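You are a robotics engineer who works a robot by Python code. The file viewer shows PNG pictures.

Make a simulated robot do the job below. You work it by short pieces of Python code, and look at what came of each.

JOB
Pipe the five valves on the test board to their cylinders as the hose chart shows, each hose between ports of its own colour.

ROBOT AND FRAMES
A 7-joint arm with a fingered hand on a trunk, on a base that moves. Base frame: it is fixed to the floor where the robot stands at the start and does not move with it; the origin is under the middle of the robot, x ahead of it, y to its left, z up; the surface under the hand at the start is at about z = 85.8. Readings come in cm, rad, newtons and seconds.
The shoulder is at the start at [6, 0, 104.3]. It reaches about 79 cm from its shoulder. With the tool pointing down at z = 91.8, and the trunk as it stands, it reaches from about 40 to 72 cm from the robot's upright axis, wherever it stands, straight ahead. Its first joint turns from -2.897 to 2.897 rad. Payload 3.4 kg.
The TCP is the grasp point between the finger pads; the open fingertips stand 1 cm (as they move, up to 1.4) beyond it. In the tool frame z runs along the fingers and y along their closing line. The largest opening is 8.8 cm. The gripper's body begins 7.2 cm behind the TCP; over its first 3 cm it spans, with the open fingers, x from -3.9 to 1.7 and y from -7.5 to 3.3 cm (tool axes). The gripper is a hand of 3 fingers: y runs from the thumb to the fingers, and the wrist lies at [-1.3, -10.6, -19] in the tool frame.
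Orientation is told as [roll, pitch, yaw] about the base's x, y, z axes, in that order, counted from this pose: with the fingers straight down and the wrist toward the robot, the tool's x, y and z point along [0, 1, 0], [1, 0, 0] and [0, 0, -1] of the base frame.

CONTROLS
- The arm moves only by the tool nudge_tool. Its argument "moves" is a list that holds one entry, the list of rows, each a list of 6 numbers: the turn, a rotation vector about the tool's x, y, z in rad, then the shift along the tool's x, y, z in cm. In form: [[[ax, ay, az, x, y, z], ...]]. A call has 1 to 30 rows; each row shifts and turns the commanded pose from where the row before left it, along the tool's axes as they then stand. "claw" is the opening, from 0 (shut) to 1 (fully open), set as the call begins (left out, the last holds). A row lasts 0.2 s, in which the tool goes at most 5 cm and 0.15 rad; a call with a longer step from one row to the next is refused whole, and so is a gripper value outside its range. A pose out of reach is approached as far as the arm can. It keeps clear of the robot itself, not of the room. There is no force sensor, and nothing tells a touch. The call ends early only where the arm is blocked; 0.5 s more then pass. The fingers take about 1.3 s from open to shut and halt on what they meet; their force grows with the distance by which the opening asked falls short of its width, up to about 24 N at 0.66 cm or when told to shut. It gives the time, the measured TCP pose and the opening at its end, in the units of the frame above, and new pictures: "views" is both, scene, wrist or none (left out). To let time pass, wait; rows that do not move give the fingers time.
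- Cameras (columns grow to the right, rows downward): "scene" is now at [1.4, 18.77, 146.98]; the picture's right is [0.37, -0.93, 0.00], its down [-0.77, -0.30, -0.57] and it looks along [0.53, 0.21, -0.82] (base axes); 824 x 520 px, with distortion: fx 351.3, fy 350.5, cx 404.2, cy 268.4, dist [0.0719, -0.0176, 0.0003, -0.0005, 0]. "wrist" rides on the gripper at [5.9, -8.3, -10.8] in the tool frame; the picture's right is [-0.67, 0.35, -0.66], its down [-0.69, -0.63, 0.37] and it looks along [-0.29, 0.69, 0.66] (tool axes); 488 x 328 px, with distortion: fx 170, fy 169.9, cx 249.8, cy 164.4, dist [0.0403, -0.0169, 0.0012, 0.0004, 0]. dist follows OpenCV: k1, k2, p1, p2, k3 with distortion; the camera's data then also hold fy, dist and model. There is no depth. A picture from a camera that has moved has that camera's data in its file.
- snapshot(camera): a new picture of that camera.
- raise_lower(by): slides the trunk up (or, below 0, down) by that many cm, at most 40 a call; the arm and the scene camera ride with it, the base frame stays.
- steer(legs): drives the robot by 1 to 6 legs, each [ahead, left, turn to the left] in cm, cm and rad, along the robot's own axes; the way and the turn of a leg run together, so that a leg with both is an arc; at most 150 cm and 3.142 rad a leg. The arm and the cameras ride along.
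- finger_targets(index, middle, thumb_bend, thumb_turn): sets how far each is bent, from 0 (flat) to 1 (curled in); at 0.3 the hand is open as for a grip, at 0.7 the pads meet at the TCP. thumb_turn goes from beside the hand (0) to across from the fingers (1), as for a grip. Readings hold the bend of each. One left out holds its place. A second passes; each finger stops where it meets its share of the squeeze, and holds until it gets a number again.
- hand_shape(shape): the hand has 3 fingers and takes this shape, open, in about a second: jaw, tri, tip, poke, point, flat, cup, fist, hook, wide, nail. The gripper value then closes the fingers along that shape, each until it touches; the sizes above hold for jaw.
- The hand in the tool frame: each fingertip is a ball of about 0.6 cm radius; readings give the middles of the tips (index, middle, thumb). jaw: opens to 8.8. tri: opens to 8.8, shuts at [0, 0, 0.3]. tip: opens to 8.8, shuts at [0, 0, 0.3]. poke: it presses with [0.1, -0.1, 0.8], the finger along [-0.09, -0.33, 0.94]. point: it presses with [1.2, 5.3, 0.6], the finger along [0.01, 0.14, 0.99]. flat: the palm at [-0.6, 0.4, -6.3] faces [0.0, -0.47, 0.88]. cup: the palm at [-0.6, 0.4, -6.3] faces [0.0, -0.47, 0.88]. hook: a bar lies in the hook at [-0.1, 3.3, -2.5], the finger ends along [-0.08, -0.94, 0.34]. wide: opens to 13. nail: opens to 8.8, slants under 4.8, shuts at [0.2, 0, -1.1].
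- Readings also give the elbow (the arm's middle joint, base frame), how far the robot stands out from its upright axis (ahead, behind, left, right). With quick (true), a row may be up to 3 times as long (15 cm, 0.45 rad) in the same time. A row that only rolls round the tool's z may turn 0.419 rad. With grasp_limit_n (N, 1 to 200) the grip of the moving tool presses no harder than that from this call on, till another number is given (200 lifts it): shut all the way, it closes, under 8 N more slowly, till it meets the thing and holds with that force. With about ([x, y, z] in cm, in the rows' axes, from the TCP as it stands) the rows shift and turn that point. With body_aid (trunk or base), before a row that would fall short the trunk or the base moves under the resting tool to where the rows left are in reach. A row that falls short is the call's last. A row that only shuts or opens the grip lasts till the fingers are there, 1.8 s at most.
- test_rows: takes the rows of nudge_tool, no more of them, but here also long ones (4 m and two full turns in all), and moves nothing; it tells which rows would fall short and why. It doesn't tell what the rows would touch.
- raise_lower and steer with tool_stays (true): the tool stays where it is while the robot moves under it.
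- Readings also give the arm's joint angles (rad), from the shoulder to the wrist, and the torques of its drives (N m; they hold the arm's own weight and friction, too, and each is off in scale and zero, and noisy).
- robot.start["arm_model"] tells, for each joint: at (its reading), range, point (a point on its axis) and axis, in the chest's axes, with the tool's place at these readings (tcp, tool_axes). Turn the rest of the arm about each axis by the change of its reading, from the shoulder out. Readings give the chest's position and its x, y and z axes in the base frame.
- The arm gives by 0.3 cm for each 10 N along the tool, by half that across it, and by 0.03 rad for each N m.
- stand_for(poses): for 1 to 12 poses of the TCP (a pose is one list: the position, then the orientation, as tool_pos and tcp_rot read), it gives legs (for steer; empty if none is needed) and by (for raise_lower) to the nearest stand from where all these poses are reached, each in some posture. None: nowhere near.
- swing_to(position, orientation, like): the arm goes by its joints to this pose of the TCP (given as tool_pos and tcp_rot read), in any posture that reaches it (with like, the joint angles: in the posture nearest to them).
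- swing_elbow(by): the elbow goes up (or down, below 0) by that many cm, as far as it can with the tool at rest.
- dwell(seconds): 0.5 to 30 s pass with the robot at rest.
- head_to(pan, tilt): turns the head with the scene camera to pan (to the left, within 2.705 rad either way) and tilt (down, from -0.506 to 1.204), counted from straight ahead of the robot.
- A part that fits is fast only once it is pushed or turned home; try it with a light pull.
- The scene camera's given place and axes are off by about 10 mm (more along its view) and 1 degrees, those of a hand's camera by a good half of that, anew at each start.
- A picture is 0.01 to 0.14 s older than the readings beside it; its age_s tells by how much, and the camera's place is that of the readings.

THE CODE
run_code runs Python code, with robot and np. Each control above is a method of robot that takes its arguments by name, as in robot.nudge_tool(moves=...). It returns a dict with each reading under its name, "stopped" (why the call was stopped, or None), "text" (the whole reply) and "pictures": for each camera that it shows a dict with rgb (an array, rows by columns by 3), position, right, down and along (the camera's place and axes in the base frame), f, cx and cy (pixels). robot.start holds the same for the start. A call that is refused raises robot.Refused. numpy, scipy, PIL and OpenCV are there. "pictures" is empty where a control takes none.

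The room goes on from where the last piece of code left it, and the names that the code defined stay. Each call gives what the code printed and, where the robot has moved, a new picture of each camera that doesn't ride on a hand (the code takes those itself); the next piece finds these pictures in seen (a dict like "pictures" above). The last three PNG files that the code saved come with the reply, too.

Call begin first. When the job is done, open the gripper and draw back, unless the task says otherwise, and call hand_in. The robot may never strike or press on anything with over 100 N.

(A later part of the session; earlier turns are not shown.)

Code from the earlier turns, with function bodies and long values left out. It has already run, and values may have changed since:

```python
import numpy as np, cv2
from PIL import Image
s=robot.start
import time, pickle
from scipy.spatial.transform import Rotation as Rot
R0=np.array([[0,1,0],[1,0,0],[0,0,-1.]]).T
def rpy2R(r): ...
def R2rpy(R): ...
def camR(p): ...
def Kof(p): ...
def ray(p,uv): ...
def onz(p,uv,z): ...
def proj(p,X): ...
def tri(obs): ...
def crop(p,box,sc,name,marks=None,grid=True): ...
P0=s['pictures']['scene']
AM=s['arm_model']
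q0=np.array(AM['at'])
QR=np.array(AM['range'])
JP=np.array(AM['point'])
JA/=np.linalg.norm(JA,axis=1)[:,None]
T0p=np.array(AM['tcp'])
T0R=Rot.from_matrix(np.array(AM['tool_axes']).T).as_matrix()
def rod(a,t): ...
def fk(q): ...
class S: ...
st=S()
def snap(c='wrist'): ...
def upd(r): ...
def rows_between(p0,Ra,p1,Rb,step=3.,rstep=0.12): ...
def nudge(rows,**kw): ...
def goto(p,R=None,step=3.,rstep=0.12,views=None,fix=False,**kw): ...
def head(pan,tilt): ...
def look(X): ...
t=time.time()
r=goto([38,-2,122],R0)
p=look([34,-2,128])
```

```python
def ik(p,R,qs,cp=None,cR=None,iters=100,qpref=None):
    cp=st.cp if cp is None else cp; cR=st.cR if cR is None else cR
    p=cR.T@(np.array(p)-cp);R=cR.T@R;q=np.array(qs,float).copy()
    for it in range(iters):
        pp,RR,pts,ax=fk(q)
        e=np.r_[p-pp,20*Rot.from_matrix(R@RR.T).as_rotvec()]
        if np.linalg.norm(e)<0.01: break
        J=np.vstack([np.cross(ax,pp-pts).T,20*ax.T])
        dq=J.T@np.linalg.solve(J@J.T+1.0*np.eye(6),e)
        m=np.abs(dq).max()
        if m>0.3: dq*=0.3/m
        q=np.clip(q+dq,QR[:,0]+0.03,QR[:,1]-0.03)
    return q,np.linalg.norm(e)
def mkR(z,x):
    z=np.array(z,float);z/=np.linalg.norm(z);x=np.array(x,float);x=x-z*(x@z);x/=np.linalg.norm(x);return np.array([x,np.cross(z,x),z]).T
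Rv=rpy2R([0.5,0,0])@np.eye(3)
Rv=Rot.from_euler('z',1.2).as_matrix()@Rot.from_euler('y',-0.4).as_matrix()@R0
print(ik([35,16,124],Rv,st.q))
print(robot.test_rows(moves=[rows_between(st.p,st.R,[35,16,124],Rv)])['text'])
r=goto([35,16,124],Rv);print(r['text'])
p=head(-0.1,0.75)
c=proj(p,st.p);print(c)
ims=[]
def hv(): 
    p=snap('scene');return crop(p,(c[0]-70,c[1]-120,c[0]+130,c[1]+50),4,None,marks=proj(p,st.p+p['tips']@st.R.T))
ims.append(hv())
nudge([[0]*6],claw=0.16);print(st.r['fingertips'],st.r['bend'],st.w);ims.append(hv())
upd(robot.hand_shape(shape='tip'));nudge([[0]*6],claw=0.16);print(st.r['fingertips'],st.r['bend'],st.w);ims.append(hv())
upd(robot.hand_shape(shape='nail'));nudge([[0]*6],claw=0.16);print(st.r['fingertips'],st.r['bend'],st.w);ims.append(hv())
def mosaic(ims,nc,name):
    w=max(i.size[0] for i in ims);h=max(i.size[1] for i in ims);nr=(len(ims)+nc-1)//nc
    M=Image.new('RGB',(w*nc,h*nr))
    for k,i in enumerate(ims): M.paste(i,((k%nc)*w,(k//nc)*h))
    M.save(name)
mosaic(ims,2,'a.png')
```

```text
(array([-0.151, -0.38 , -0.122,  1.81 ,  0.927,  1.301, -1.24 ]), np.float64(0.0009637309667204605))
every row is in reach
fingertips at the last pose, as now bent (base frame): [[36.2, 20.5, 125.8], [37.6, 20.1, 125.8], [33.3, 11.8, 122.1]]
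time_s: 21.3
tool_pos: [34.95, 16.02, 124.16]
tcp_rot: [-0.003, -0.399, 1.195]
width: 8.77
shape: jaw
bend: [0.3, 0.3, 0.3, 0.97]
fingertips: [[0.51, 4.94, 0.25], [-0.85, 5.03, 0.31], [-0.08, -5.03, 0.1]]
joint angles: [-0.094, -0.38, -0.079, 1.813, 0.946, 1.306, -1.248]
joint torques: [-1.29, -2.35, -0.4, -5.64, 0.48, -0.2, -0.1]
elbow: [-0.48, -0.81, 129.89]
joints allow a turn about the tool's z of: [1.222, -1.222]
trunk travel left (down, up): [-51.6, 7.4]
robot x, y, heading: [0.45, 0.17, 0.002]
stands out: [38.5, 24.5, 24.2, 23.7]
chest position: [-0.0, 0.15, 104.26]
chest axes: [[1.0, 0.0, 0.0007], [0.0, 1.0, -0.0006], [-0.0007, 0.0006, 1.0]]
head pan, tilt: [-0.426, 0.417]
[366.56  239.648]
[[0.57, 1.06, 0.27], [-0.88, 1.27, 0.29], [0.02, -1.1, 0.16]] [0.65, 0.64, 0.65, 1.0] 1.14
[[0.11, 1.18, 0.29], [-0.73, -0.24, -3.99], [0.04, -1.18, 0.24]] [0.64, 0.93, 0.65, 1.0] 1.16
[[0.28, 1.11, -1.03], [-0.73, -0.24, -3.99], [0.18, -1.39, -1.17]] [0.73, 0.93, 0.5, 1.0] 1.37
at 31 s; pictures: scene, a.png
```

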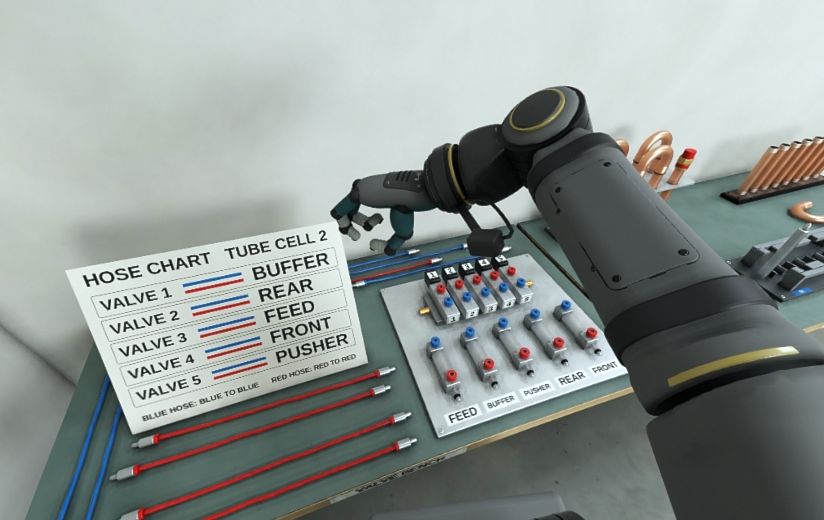

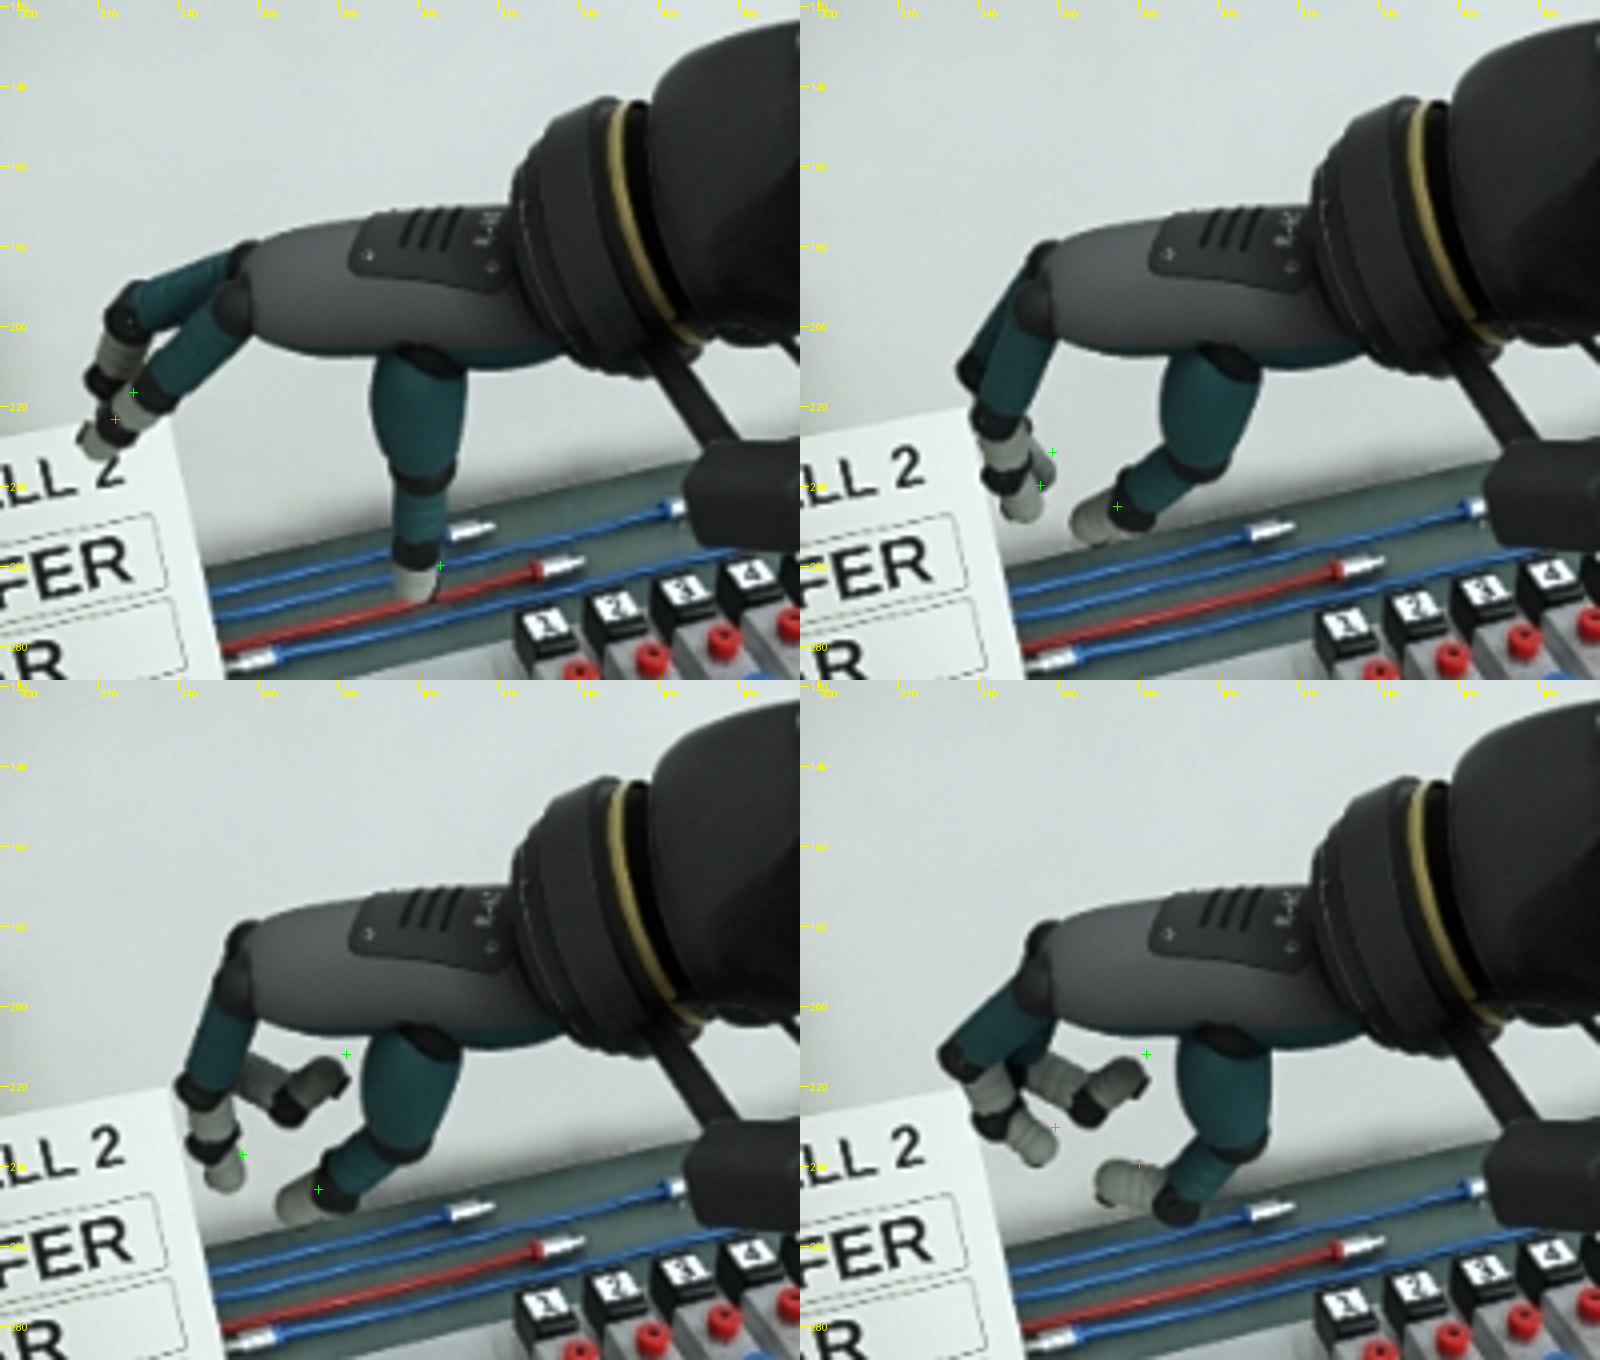

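```python
ims=[]
for sh in ['nail','tip','jaw']:
    upd(robot.hand_shape(shape=sh));nudge([[0]*6],claw=0.16);p=snap()
    ims.append(crop(p,(190,100,370,260),4,None,marks=proj(p,st.p+p['tips']@st.R.T)))
mosaic(ims,3,'a.png')
CW_t=(p['position']-st.p)@st.R; CW_R=st.R.T@camR(p);print(CW_t,CW_R)
TH=0.232
U=np.array([np.cos(TH),np.sin(TH),0]);V=np.array([-np.sin(TH),np.cos(TH),0]);Z=np.array([0,0,1.])
def T(u,v,z): return u*U+v*V+z*Z
def Ti(X): X=np.array(X);return np.stack([X@U,X@V,X@Z],-1)
for n,uv in dict(c1b=(555.5,288.7),c5b=(744,311),c1r=(560.5,326.5),c5r=(765,353),v1b=(588.5,254),v5b=(693.5,264),v1r=(586,237.5),v5r=(686.5,247.5)).items():
    print(n,Ti(onz(P0,uv,91)))
# hand model points (tool frame, with radii)
HP=np.array([[0,0,0.3,1.0],[0,2.5,-2,1.3],[0,-3,-2.5,1.3],[-1,3,-5,2],[-1,1.5,-6.5,2.3],[-1,-1.5,-8.5,2.6],[-1.3,-4,-10.3,2.8],[-1.3,-6.4,-13.4,4.3],[-1.3,-10.6,-19,4.8],[6.3,-9.2,-11.7,2.2]])
def handpts(p,R): return p+HP[:,:3]@R.T
def camlook(C,tgt,yaw):
    # tool pose so that wrist cam at C looks at tgt, roll picked so the forearm heads along yaw
    a=np.array(tgt)-C;a=a/np.linalg.norm(a);best=None
    for th in np.linspace(0,2*np.pi,72,endpoint=False):
        Rc=mkR(a,[1,0.01,0])@Rot.from_euler('z',th).as_matrix();R=Rc@CW_R.T
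        f=R@np.array([0,.6,.8]);sc=f@np.array([np.cos(yaw),np.sin(yaw),0])
        if best is None or sc>best[0]: best=(sc,R)
    R=Rot.from_matrix(best[1]).as_matrix();return np.array(C)-R@CW_t,R
views=[]
for C,tg,yaw in [(T(46,-10,120),T(52,-20,90),0),(T(40,-20,116),T(52,-20,90),-0.3),(T(50,-24,116),T(54,-22,90),-0.3),(T(52,-8,114),T(56,-18,90),-0.9),(T(48,-32,116),T(52,-22,90),0.3),(T(58,-20,114),T(62,-20,90),0),(T(40,-28,112),T(44,-28,90),-0.4),(T(40,-10,112),T(44,-12,90),-0.4)]:
    p_,R_=camlook(C,tg,yaw);q,e=ik(p_,R_,st.q);print(p_,R2rpy(R_),q,round(e,2),(handpts(p_,R_)[:,2]-HP[:,3]).min());views.append((p_,R_))
```

```text
[  5.829  -8.439 -10.958] [[-0.671 -0.684 -0.287]
 [ 0.346 -0.631  0.694]
 [-0.656  0.366  0.66 ]]
c1b [43.341 -4.731 91.   ]
c5b [ 43.436 -35.338  91.   ]
c1r [35.694 -4.8   91.   ]
c5r [ 35.921 -35.566  91.   ]
v1b [ 52.417 -11.734  91.   ]
v5b [ 52.672 -30.267  91.   ]
v1r [ 56.656 -11.847  91.   ]
v5r [ 56.64  -30.178  91.   ]
[ 50.438  -0.435 105.43 ] [ 0.762  0.523 -1.552] [ 1.494 -0.634  1.231  2.08   0.709  0.713  1.445] 0.0 104.13568842537316
[ 50.06   -6.241 103.101] [ 0.982  1.023 -1.717] [-1.398 -0.943 -1.25   2.261 -1.435  0.835 -2.972] 0.3 99.55317168002772
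[ 56.658  -7.639 101.811] [ 0.491  0.929 -2.096] [ 1.204  1.364  1.888  1.733 -1.562  1.479 -2.972] 5.76 99.5635561891646
[ 57.843   1.112 100.332] [ 0.998  0.76  -2.306] [-0.455  0.424 -0.173  1.669 -0.814  0.955 -2.537] 0.0 97.61845822604077
[ 53.857 -12.193 103.248] [ 0.568  1.151 -1.419] [ 0.286  0.471 -0.358  1.461  0.802  1.274  1.018] 0.0 100.00830567869124
[63.037 -2.895 99.479] [ 0.63   0.83  -1.646] [-0.027  0.481 -0.205  1.492  0.296  0.708  1.769] 0.0 97.42464145850127
[ 48.716 -14.871  97.719] [ 0.59   0.901 -2.107] [ 0.231  0.012 -0.163  2.209  0.177  0.441 -2.972] 26.62 95.48994373436096
[44.866  1.377 97.564] [ 0.683  0.833 -2.036] [-1.019 -0.239 -0.803  2.372 -0.819  0.62  -2.972] 0.09 95.45669648967213
at 42 s; pictures: scene
```

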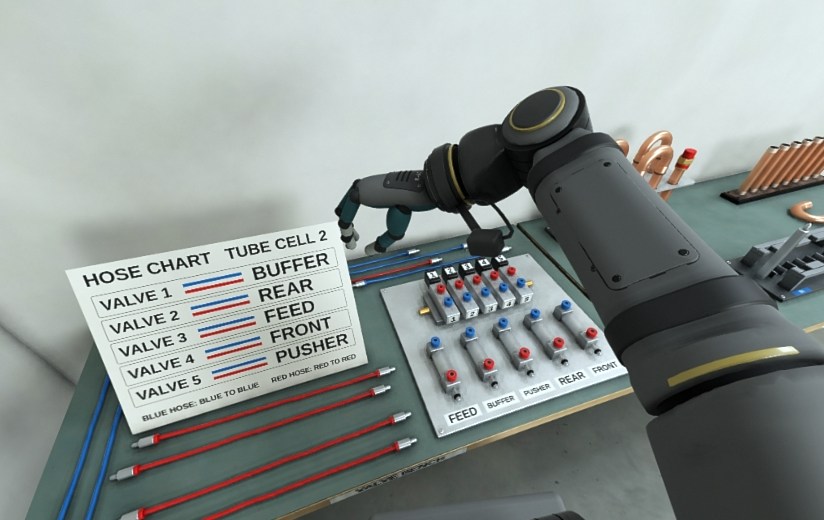

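```python
mosaic([i.resize((600,533)) for i in ims],3,'b.png')
p=snap()
print((p['position']-st.p)@st.R)
pts=[]
for sx in [1,-1]:
  for a in [0.7,1.0]:
    d=np.array([sx*np.sin(a),0,np.cos(a)])
    for t in [1,1.5,2,2.5,3]: pts.append(st.p+st.R@(np.array([0.1,0,0.27])+t*d))
crop(p,(190,100,370,260),6,'c.png',marks=proj(p,pts))
```

```text
[  5.829  -8.439 -10.958]
at 42 s; pictures: b.png, c.png
```

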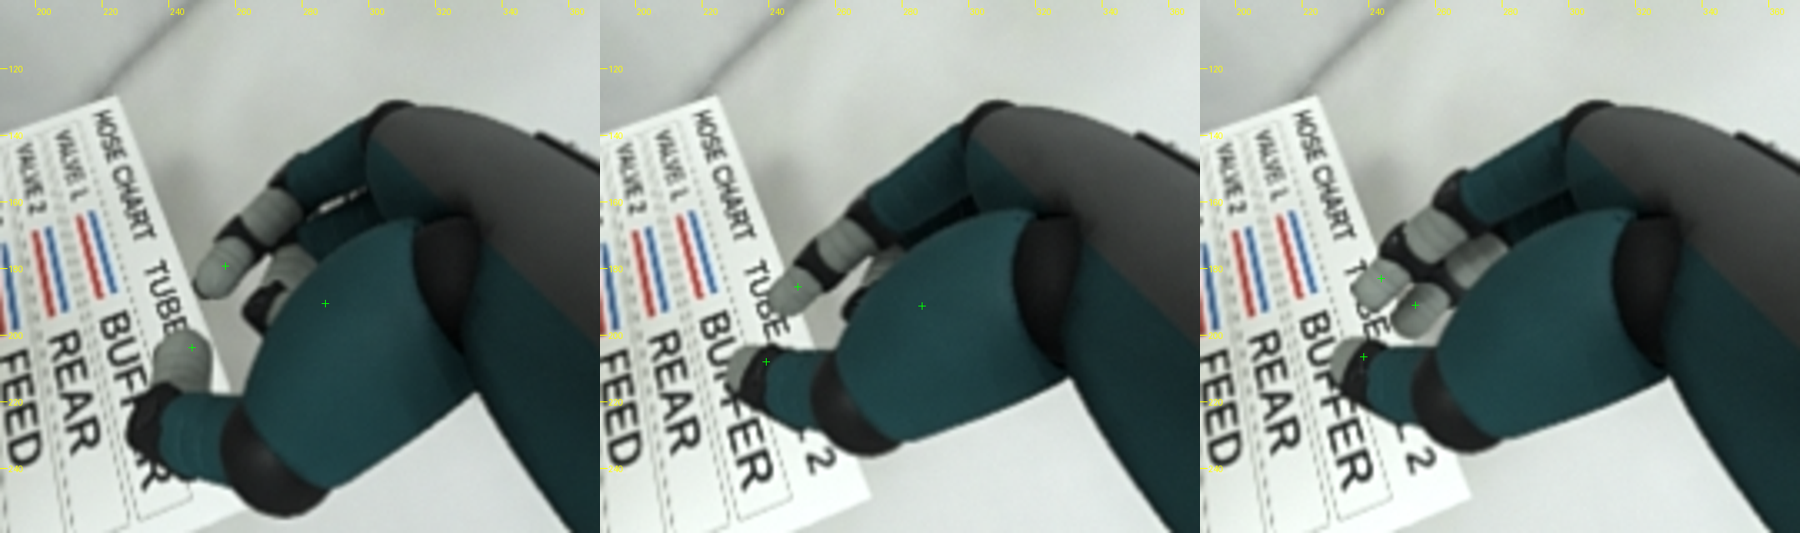

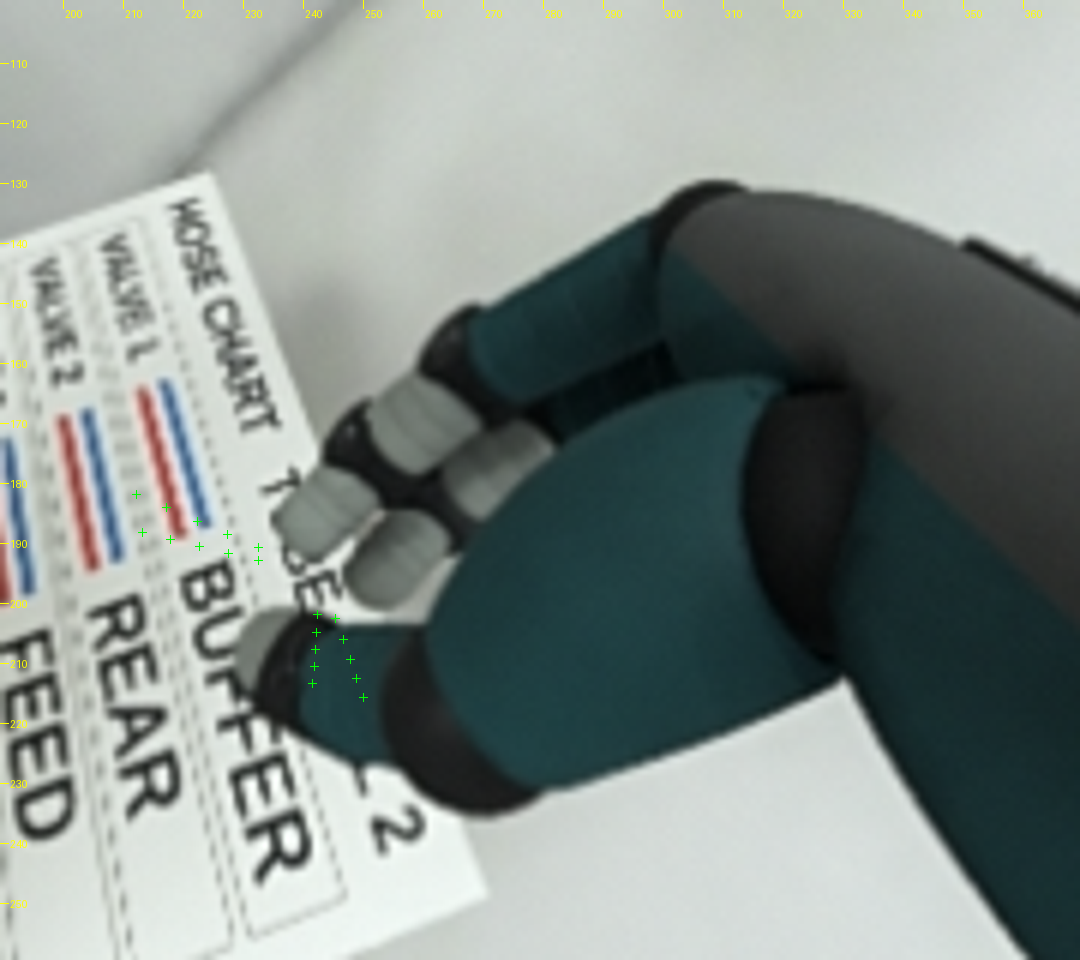

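```python
def path_q(p0,Ra,q,p1,Rb,n=12,cp=None,cR=None):
    rv=Rot.from_matrix(Ra.T@Rb).as_rotvec();worst=0;qs=[]
    for t in np.linspace(0,1,n+1)[1:]:
        q,e=ik(p0+t*(np.array(p1)-p0),Ra@Rot.from_rotvec(rv*t).as_matrix(),q,cp,cR);worst=max(worst,e);qs.append(q)
    return q,worst,np.array(qs)
views=[(T(48,-14,112),[0.0,0.3,0.2]),(T(50,-22,106),[0.3,0.4,0.2]),(T(56,-22,103),[0.3,0.5,-0.4]),(T(54,-16,102),[0.0,0.6,-0.9]),(T(46,-22,103),[0.4,0.3,-0.8]),(T(46,-34,104),[0.3,0.2,-0.1]),(T(50,-36,104),[0.3,0.2,0.6]),(T(52,-24,104),[0.3,0.3,1.1]),(T(50,-12,104),[0.4,0.3,0.6]),(T(44,-12,102),[0.4,0.3,0.0])]
pp,RR,q=st.p,st.R,st.q
for p_,e_ in [(np.array([40,0,124.]),[0,0,0.3])]+views:
    R_=rpy2R(e_);q,w,_=path_q(pp,RR,q,p_,R_);pp,RR=p_,R_
    C=p_+R_@CW_t;a=R_@CW_R[:,2]
    print(q,round(w,2),'cam',Ti(C),'hit',Ti(C+a*(90-C[2])/a[2]),(handpts(p_,R_)[:,2]-HP[:,3]).min())
```

```text
[ 0.256 -0.281  0.052  1.543  0.32   1.308 -0.494] 0.0 cam [ 30.112  -3.955 134.958] hit [ 78.636 -20.247  90.   ] 122.7
[ 0.223  0.223  0.124  1.321  0.079  1.27  -0.317] 0.0 cam [ 43.365  -8.02  124.963] hit [ 62.565 -20.648  90.   ] 110.71339905326232
[ 0.408  0.641  0.095  0.934  0.286  1.467 -0.399] 0.0 cam [ 47.051 -19.574 120.516] hit [ 58.817 -22.551  90.   ] 104.73602304711562
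[ 0.268  0.81  -0.039  0.747  0.251  1.398  0.252] 0.01 cam [ 56.117 -19.197 117.745] hit [ 60.976 -25.588  90.   ] 101.74848400692174
[ 0.022  0.713 -0.175  0.916  0.084  1.487  0.742] 0.0 cam [ 58.946 -12.82  115.81 ] hit [ 54.135 -21.179  90.   ] 100.7523993155271
[ 0.163  0.111 -0.222  1.813  0.237  0.758  0.475] 0.0 cam [ 44.683 -17.651 117.305] hit [ 51.564 -29.599  90.   ] 101.73602304711562
[ 0.545  0.588 -0.146  1.116  0.566  1.216 -0.569] 0.0 cam [ 41.23  -29.891 117.625] hit [ 57.142 -38.133  90.   ] 102.71911199092474
[ 0.52   1.07  -0.467  0.365  0.952  1.774 -1.046] 4.18 cam [ 43.704 -35.93  117.625] hit [ 61.184 -31.984  90.   ] 102.71911199092474
[ 0.159  1.136 -1.164  0.365  1.476  1.977 -1.303] 4.05 cam [ 47.339 -25.897 118.141] hit [ 58.505 -16.594  90.   ] 102.72619965776354
[-0.444  0.805 -1.179  1.219  1.197  1.718 -0.989] 1.98 cam [ 45.49  -12.558 118.305] hit [58.908 -7.634 90.   ] 102.73602304711562
[-0.966  0.619 -1.594  1.863  1.144  1.347 -0.724] 0.0 cam [ 39.963  -9.914 116.305] hit [ 52.838 -13.179  90.   ] 100.73602304711562
at 42 s; pictures: none, as the robot has not moved
```

```python
views[6]=(T(44,-32,104),[0.3,0.2,0.5]);views[7]=(T(42,-22,104),[0.3,0.2,0.9]);views[8]=(T(46,-12,104),[0.4,0.3,0.6])
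WV=[];HV=[]
goto([40,0,124.],rpy2R([0,0,0.3]))
for p_,e_ in views:
    goto(p_,rpy2R(e_),step=4);upd(robot.dwell(seconds=0.5));p=snap();WV.append(p);print(st.q,(p['position']-st.p)@st.R,Rot.from_matrix(CW_R.T@st.R.T@camR(p)).as_rotvec(),st.err[0],st.cp)
mosaic([Image.fromarray(p['rgb']) for p in WV],4,'a.png')
```

```text
[ 0.194  0.232  0.098  1.314  0.082  1.267 -0.314] [  5.791  -8.455 -10.767] [ 0.002 -0.002 -0.003] [ 0.187  0.169 -0.09 ] [  0.05   0.14 104.26]
[ 0.393  0.618  0.065  0.972  0.309  1.447 -0.412] [  5.959  -8.443 -11.056] [ 0.001 -0.003  0.001] [-0.149 -0.036 -0.16 ] [  0.07   0.12 104.26]
[ 0.251  0.799 -0.065  0.766  0.272  1.391  0.244] [  5.893  -8.252 -10.975] [-0.002 -0.002 -0.003] [-0.098  0.235  0.04 ] [  0.09   0.12 104.26]
[ 0.014  0.733 -0.201  0.881  0.103  1.51   0.731] [  5.717  -8.441 -11.062] [ 0.001 -0.002 -0.003] [ 0.128 -0.195 -0.02 ] [  0.09   0.14 104.26]
[ 0.138  0.108 -0.248  1.817  0.248  0.756  0.469] [  5.732  -8.248 -10.96 ] [-0.    -0.001 -0.002] [-0.106 -0.096  0.15 ] [  0.04   0.13 104.26]
[ 0.529  0.581 -0.164  1.129  0.576  1.213 -0.574] [  5.802  -8.334 -11.041] [ 0.001 -0.001 -0.006] [-0.025  0.193 -0.05 ] [  0.06   0.1  104.26]
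[ 0.604  0.749 -0.045  0.852  0.541  1.58  -1.018] [  5.849  -8.482 -11.004] [ 0.001 -0.001 -0.002] [ 0.031  0.026 -0.1  ] [  0.07   0.09 104.26]
[ 0.513  0.473  0.047  1.279  0.476  1.548 -1.29 ] [  5.889  -8.453 -10.949] [ 0.003 -0.003 -0.004] [-0.033 -0.036  0.15 ] [  0.06   0.11 104.26]
goto err [-0.127  0.272  0.05 ] [ 0.003 -0.001  0.008]
[ 0.307  0.367  0.068  1.445  0.487  1.354 -0.775] [  5.727  -8.53  -10.922] [ 0.002 -0.002  0.   ] [-0.127  0.272  0.05 ] [  0.06   0.13 104.26]
[ 0.288  0.099 -0.003  1.859  0.51   0.967 -0.349] [  5.862  -8.285 -11.158] [ 0.    -0.003 -0.002] [-0.    -0.068 -0.06 ] [  0.04   0.13 104.26]
at 65 s; pictures: scene, a.png
```

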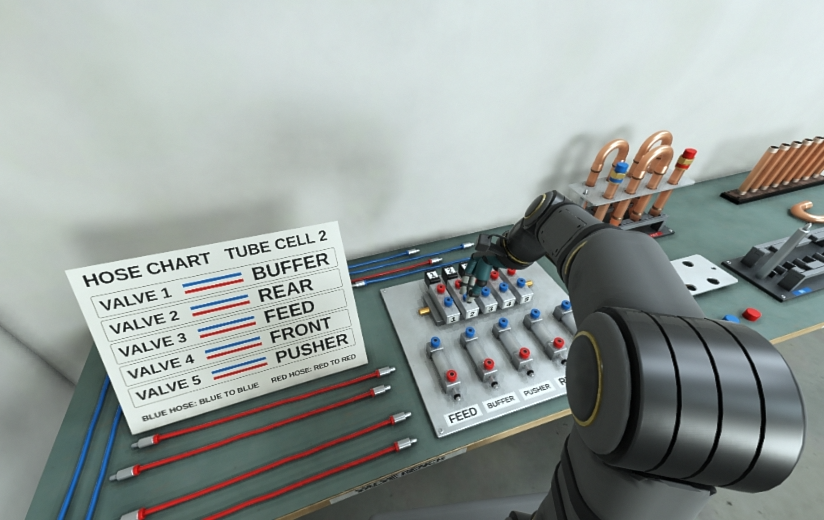

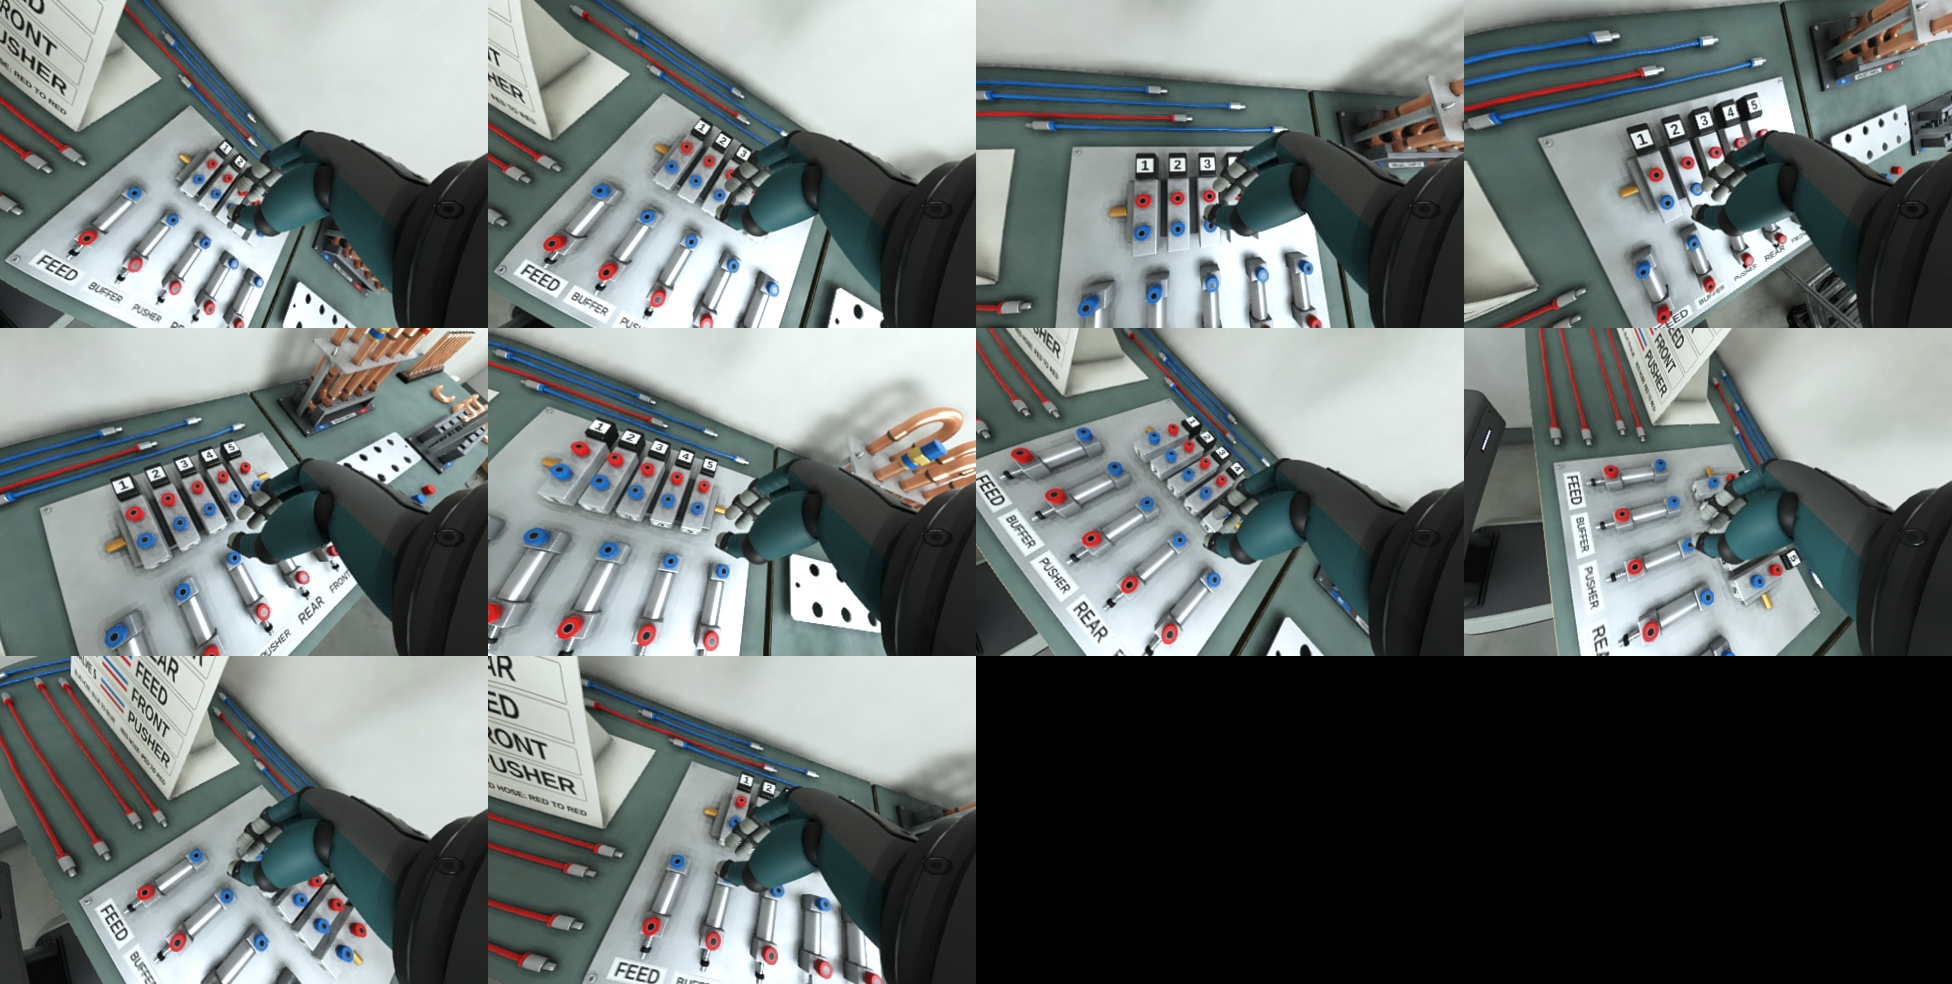

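```python
crop(WV[5],(0,70,200,328),5,'a.png')
crop(WV[9],(0,160,140,328),7,'b.png')
crop(WV[3],(0,20,220,220),5,'c.png')
```

```text
at 65 s; pictures: a.png, b.png, c.png
```

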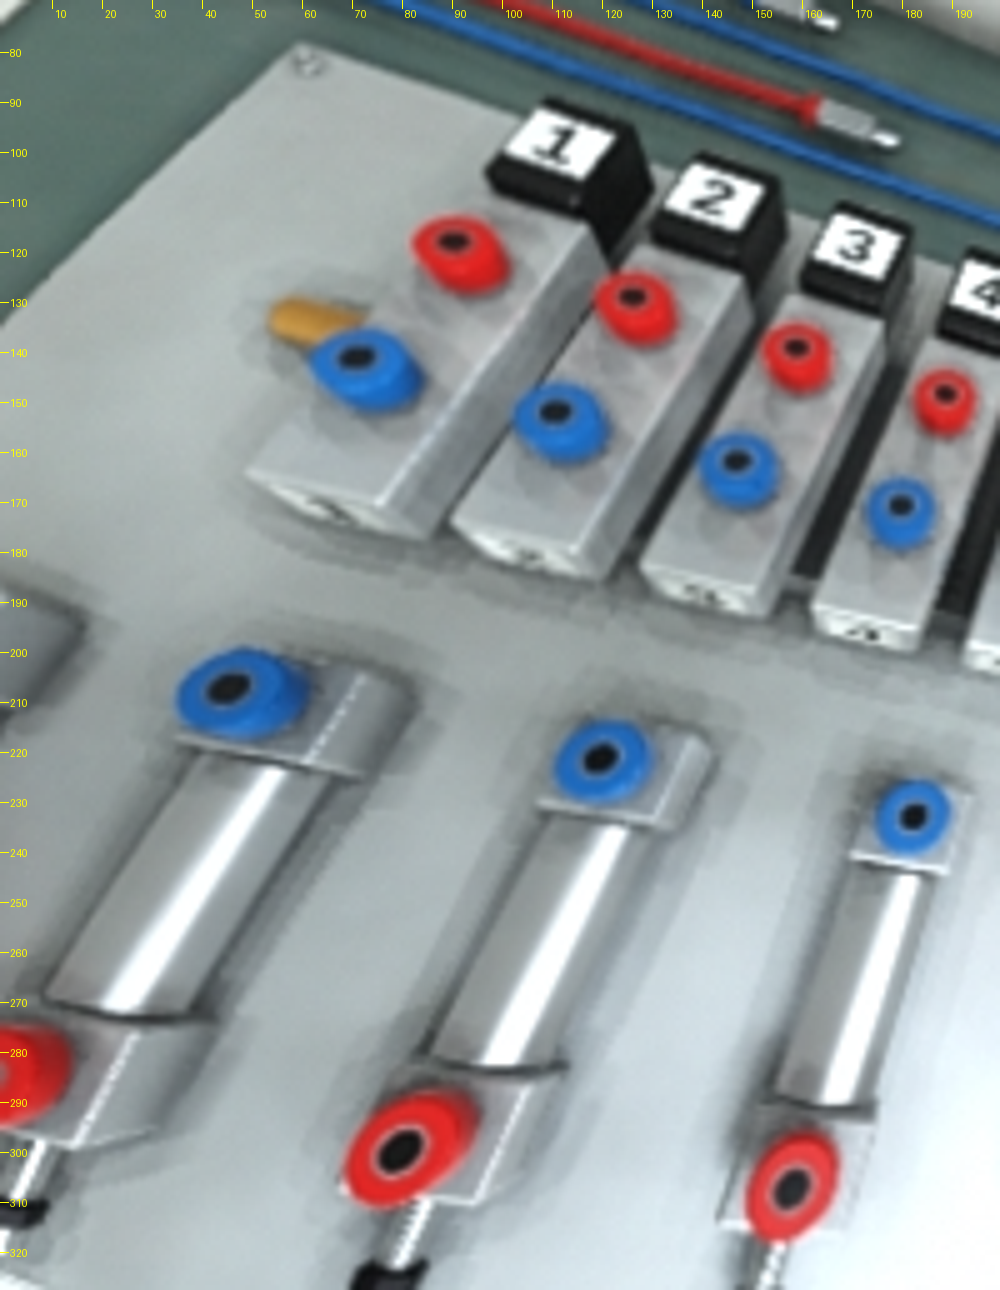

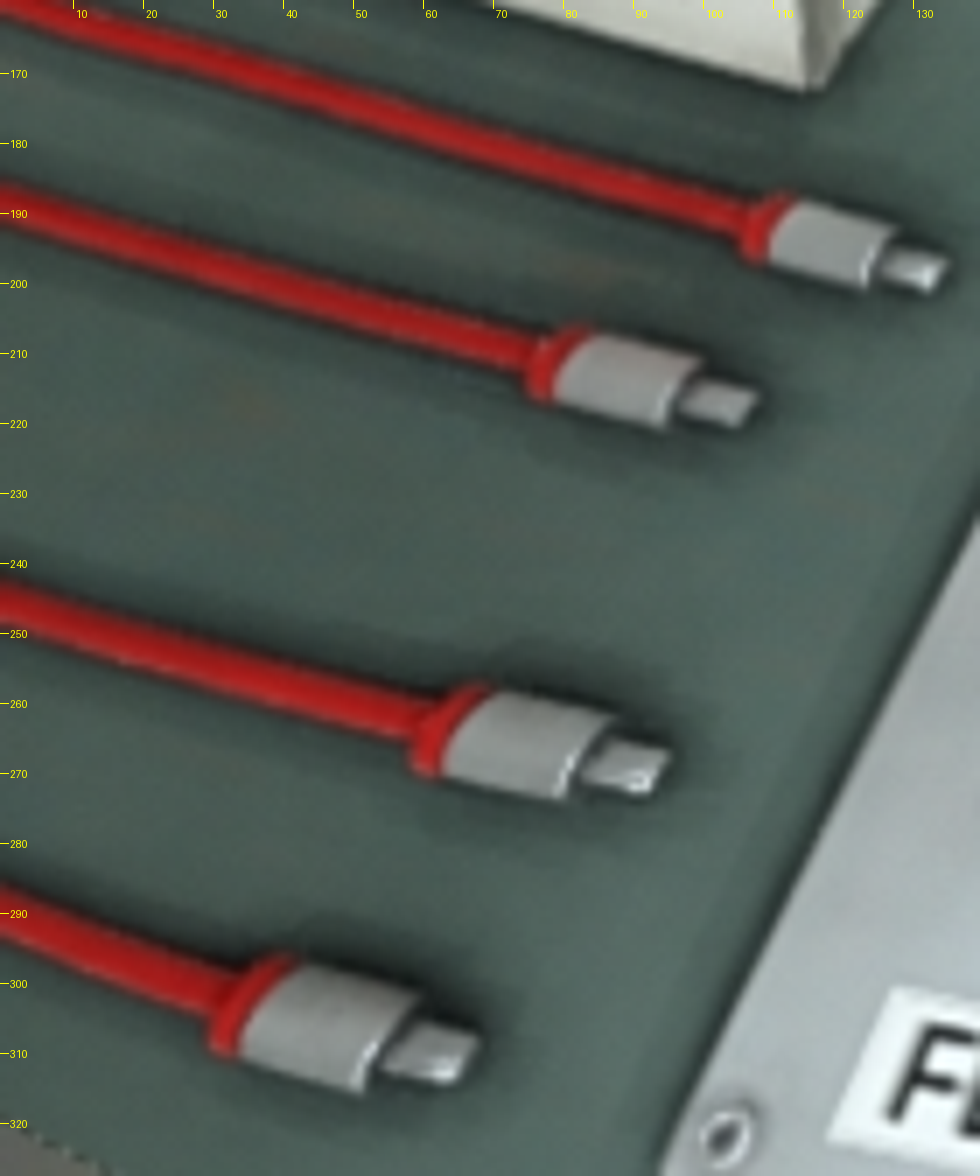

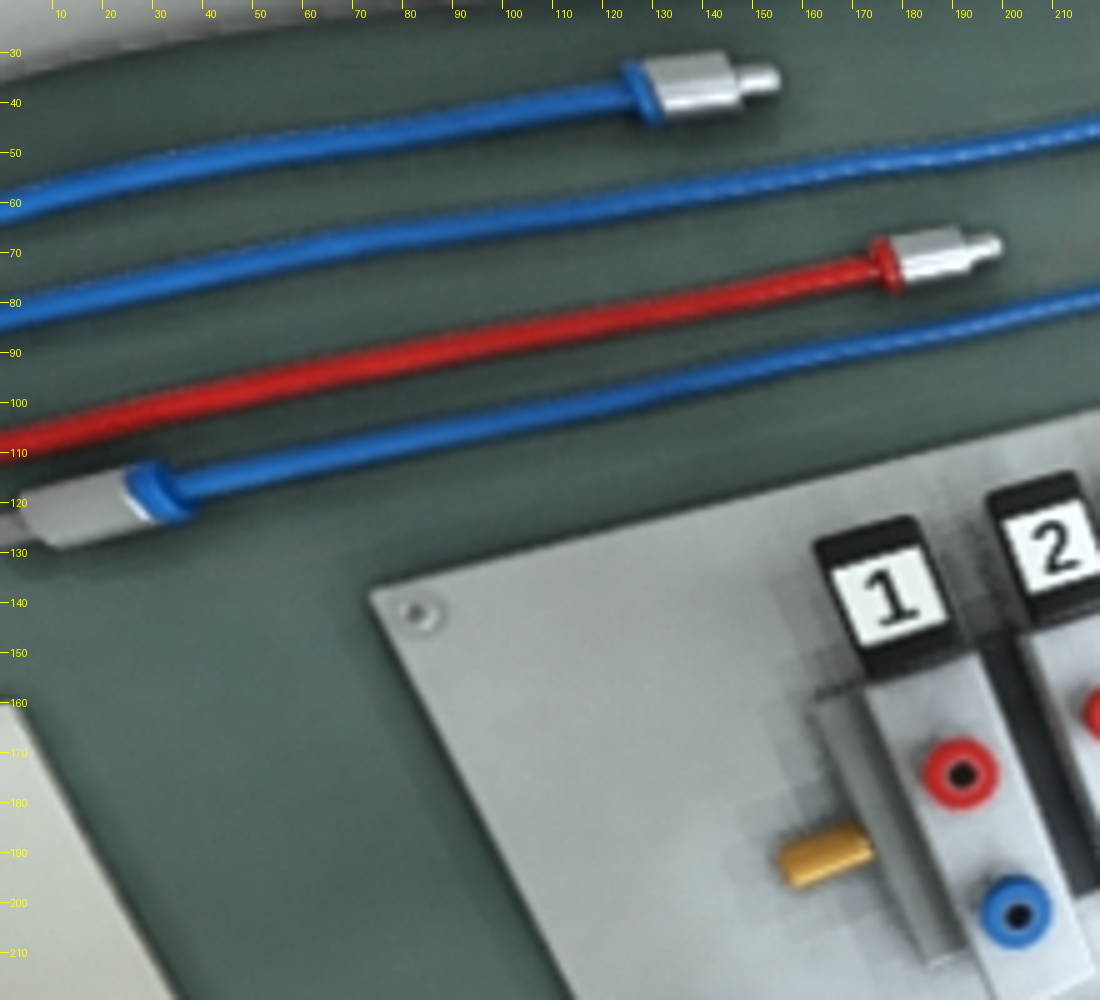

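```python
from scipy import ndimage as ndi
from scipy.optimize import least_squares
def chroma(rgb,col):
    f=rgb.astype(float)
    if col=='r': return (f[...,0]-np.maximum(f[...,1],f[...,2]))/(f[...,0]+20)
    return (f[...,2]-f[...,0]-0.0*f[...,1])/(f[...,2]+20)
def holes(p,col,minA=2):
    c=chroma(p['rgb'],col);m=c>0.42
    f=ndi.binary_fill_holes(m);h=f&~m;lab,n=ndi.label(h);out=[]
    g=p['rgb'].astype(float)[...,0 if col=='r' else 2]
    for i,sl in enumerate(ndi.find_objects(lab)):
        k=lab==i+1
        if k.sum()<minA or k.sum()>400: continue
        kd=ndi.binary_dilation(k,iterations=2)&f;ring=kd&~ndi.binary_dilation(k,iterations=1)
        if ring.sum()<4: continue
        ref=np.percentile(c[ring],50)
        w=np.clip((ref-0.08-c)/(ref-0.08-0.2),0,1)*ndi.binary_dilation(k,iterations=1)
        if w.sum()<1: continue
        y,x=ndi.center_of_mass(w);out.append((x,y,w.sum()))
    return np.array(out).reshape(-1,3)
names=[f'{a}{i}{c}' for a in 'cv' for c in 'br' for i in range(1,6)]
PT={}
for i in range(5):
    PT[f'c{i+1}b']=T(43.4,-4.75-7.67*i,91);PT[f'c{i+1}r']=T(35.8,-4.75-7.67*i,91)
    PT[f'v{i+1}b']=T(52.5,-11.8-4.6*i,91);PT[f'v{i+1}r']=T(56.6,-11.8-4.6*i,91)
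def match(p,tol,pf=None):
    o={}
    for col in 'br':
        H=holes(p,col)
        if not len(H): continue
        for n in names:
            if n[-1]!=col: continue
            uv=(pf or proj)(p,PT[n]);d=np.linalg.norm(H[:,:2]-uv,axis=1);j=d.argmin()
            if d[j]<tol: o[n]=H[j,:2]
    return o
for it,tol in enumerate([12,7]):
    OB=[match(p,tol) for p in WV]
    for n in names:
        ob=[(p,o[n]) for p,o in zip(WV,OB) if n in o]
        if len(ob)>=3:
            X,res=tri(ob);PT[n]=X
            if it: print(n,len(ob),Ti(X),np.abs(res).max())
        else: print(n,'few',len(ob))
mosaic([crop(p,(0,60,330,328),1.5,None,marks=list(o.values()),grid=False) for p,o in zip(WV,OB)],4,'a.png')
```

```text
c1b few 0
c2b few 1
c3b few 1
c5b few 1
c1r few 0
c2r few 2
c3r few 1
c4r few 0
c5r few 0
v4b few 2
v5b few 2
v4r few 0
v5r few 0
c1b few 0
c2b few 0
c3b few 0
c4b 6 [ 43.407 -29.844  90.222] 1.3
c5b few 0
c1r few 0
c2r few 0
c3r few 0
c4r few 0
c5r few 0
v1b 5 [ 51.946 -12.709  91.442] 0.8
v2b 4 [ 51.9   -17.369  91.429] 0.5
v3b 3 [ 51.719 -22.092  91.763] 1.2
v4b few 0
v5b few 0
v1r 4 [ 56.185 -12.748  91.41 ] 0.9
v2r 4 [ 56.125 -17.385  91.448] 0.7
v3r 4 [ 56.049 -22.039  91.478] 0.6
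v4r few 0
v5r few 0
Traceback (most recent call last):
  File "code13", line 45, in <module>
    mosaic([crop(p,(0,60,330,328),1.5,None,marks=list(o.values()),grid=False) for p,o in zip(WV,OB)],4,'a.png')
            ~~~~^^^^^^^^^^^^^^^^^^^^^^^^^^^^^^^^^^^^^^^^^^^^^^^^^^^^^^^^^^^^^
  File "code2", line 37, in crop
    a,b=(m[0]-x0+.5)*sc,(m[1]-y0+.5)*sc
         ~^^^
IndexError: index 0 is out of bounds for axis 0 with size 0
at 65 s; pictures: none, as the robot has not moved
```

```python
for i in range(5):
    PT[f'c{i+1}b']=T(43.5,-5.5-8.1*i,90.2);PT[f'c{i+1}r']=T(35.6,-5.5-8.1*i,90.2)
    PT[f'v{i+1}b']=T(51.9,-12.7-4.67*i,91.4);PT[f'v{i+1}r']=T(56.1,-12.7-4.67*i,91.4)
for it,tol in enumerate([12,5]):
    OB=[match(p,tol) for p in WV]
    for n in names:
        ob=[(p,o[n]) for p,o in zip(WV,OB) if n in o]
        if len(ob)>=3:
            X,res=tri(ob);PT[n]=X
            if it: print(n,len(ob),Ti(X),np.abs(res).max())
        else: print(n,'few',len(ob))
mosaic([crop(p,(0,60,330,328),1.5,None,marks=list(o.values()) or None,grid=False) for p,o in zip(WV,OB)],4,'a.png')
```

```text
c5r few 2
v4r few 1
v5r few 1
c1b 6 [43.763 -6.244 90.349] 1.7
c2b 6 [ 43.6   -14.026  90.02 ] 1.1
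c3b 5 [ 43.512 -21.989  90.225] 1.9
c4b 6 [ 43.407 -29.844  90.222] 1.3
c5b 3 [ 43.247 -37.715  90.071] 0.6
c1r 7 [35.605 -6.19  90.078] 2.1
c2r 6 [ 35.5   -14.106  90.139] 1.6
c3r 5 [ 35.454 -21.923  90.177] 1.0
c4r 3 [ 35.367 -29.759  90.61 ] 1.3
c5r few 1
v1b 5 [ 51.946 -12.709  91.442] 0.8
v2b 4 [ 51.9   -17.369  91.429] 0.5
v3b 3 [ 51.719 -22.092  91.763] 1.2
v4b 3 [ 51.623 -26.674  91.898] 1.2
v5b 3 [ 51.43  -31.332  92.035] 0.5
v1r 4 [ 56.185 -12.748  91.41 ] 0.9
v2r 4 [ 56.125 -17.385  91.448] 0.7
v3r 4 [ 56.049 -22.039  91.478] 0.6
v4r few 1
v5r few 1
at 65 s; pictures: a.png
```

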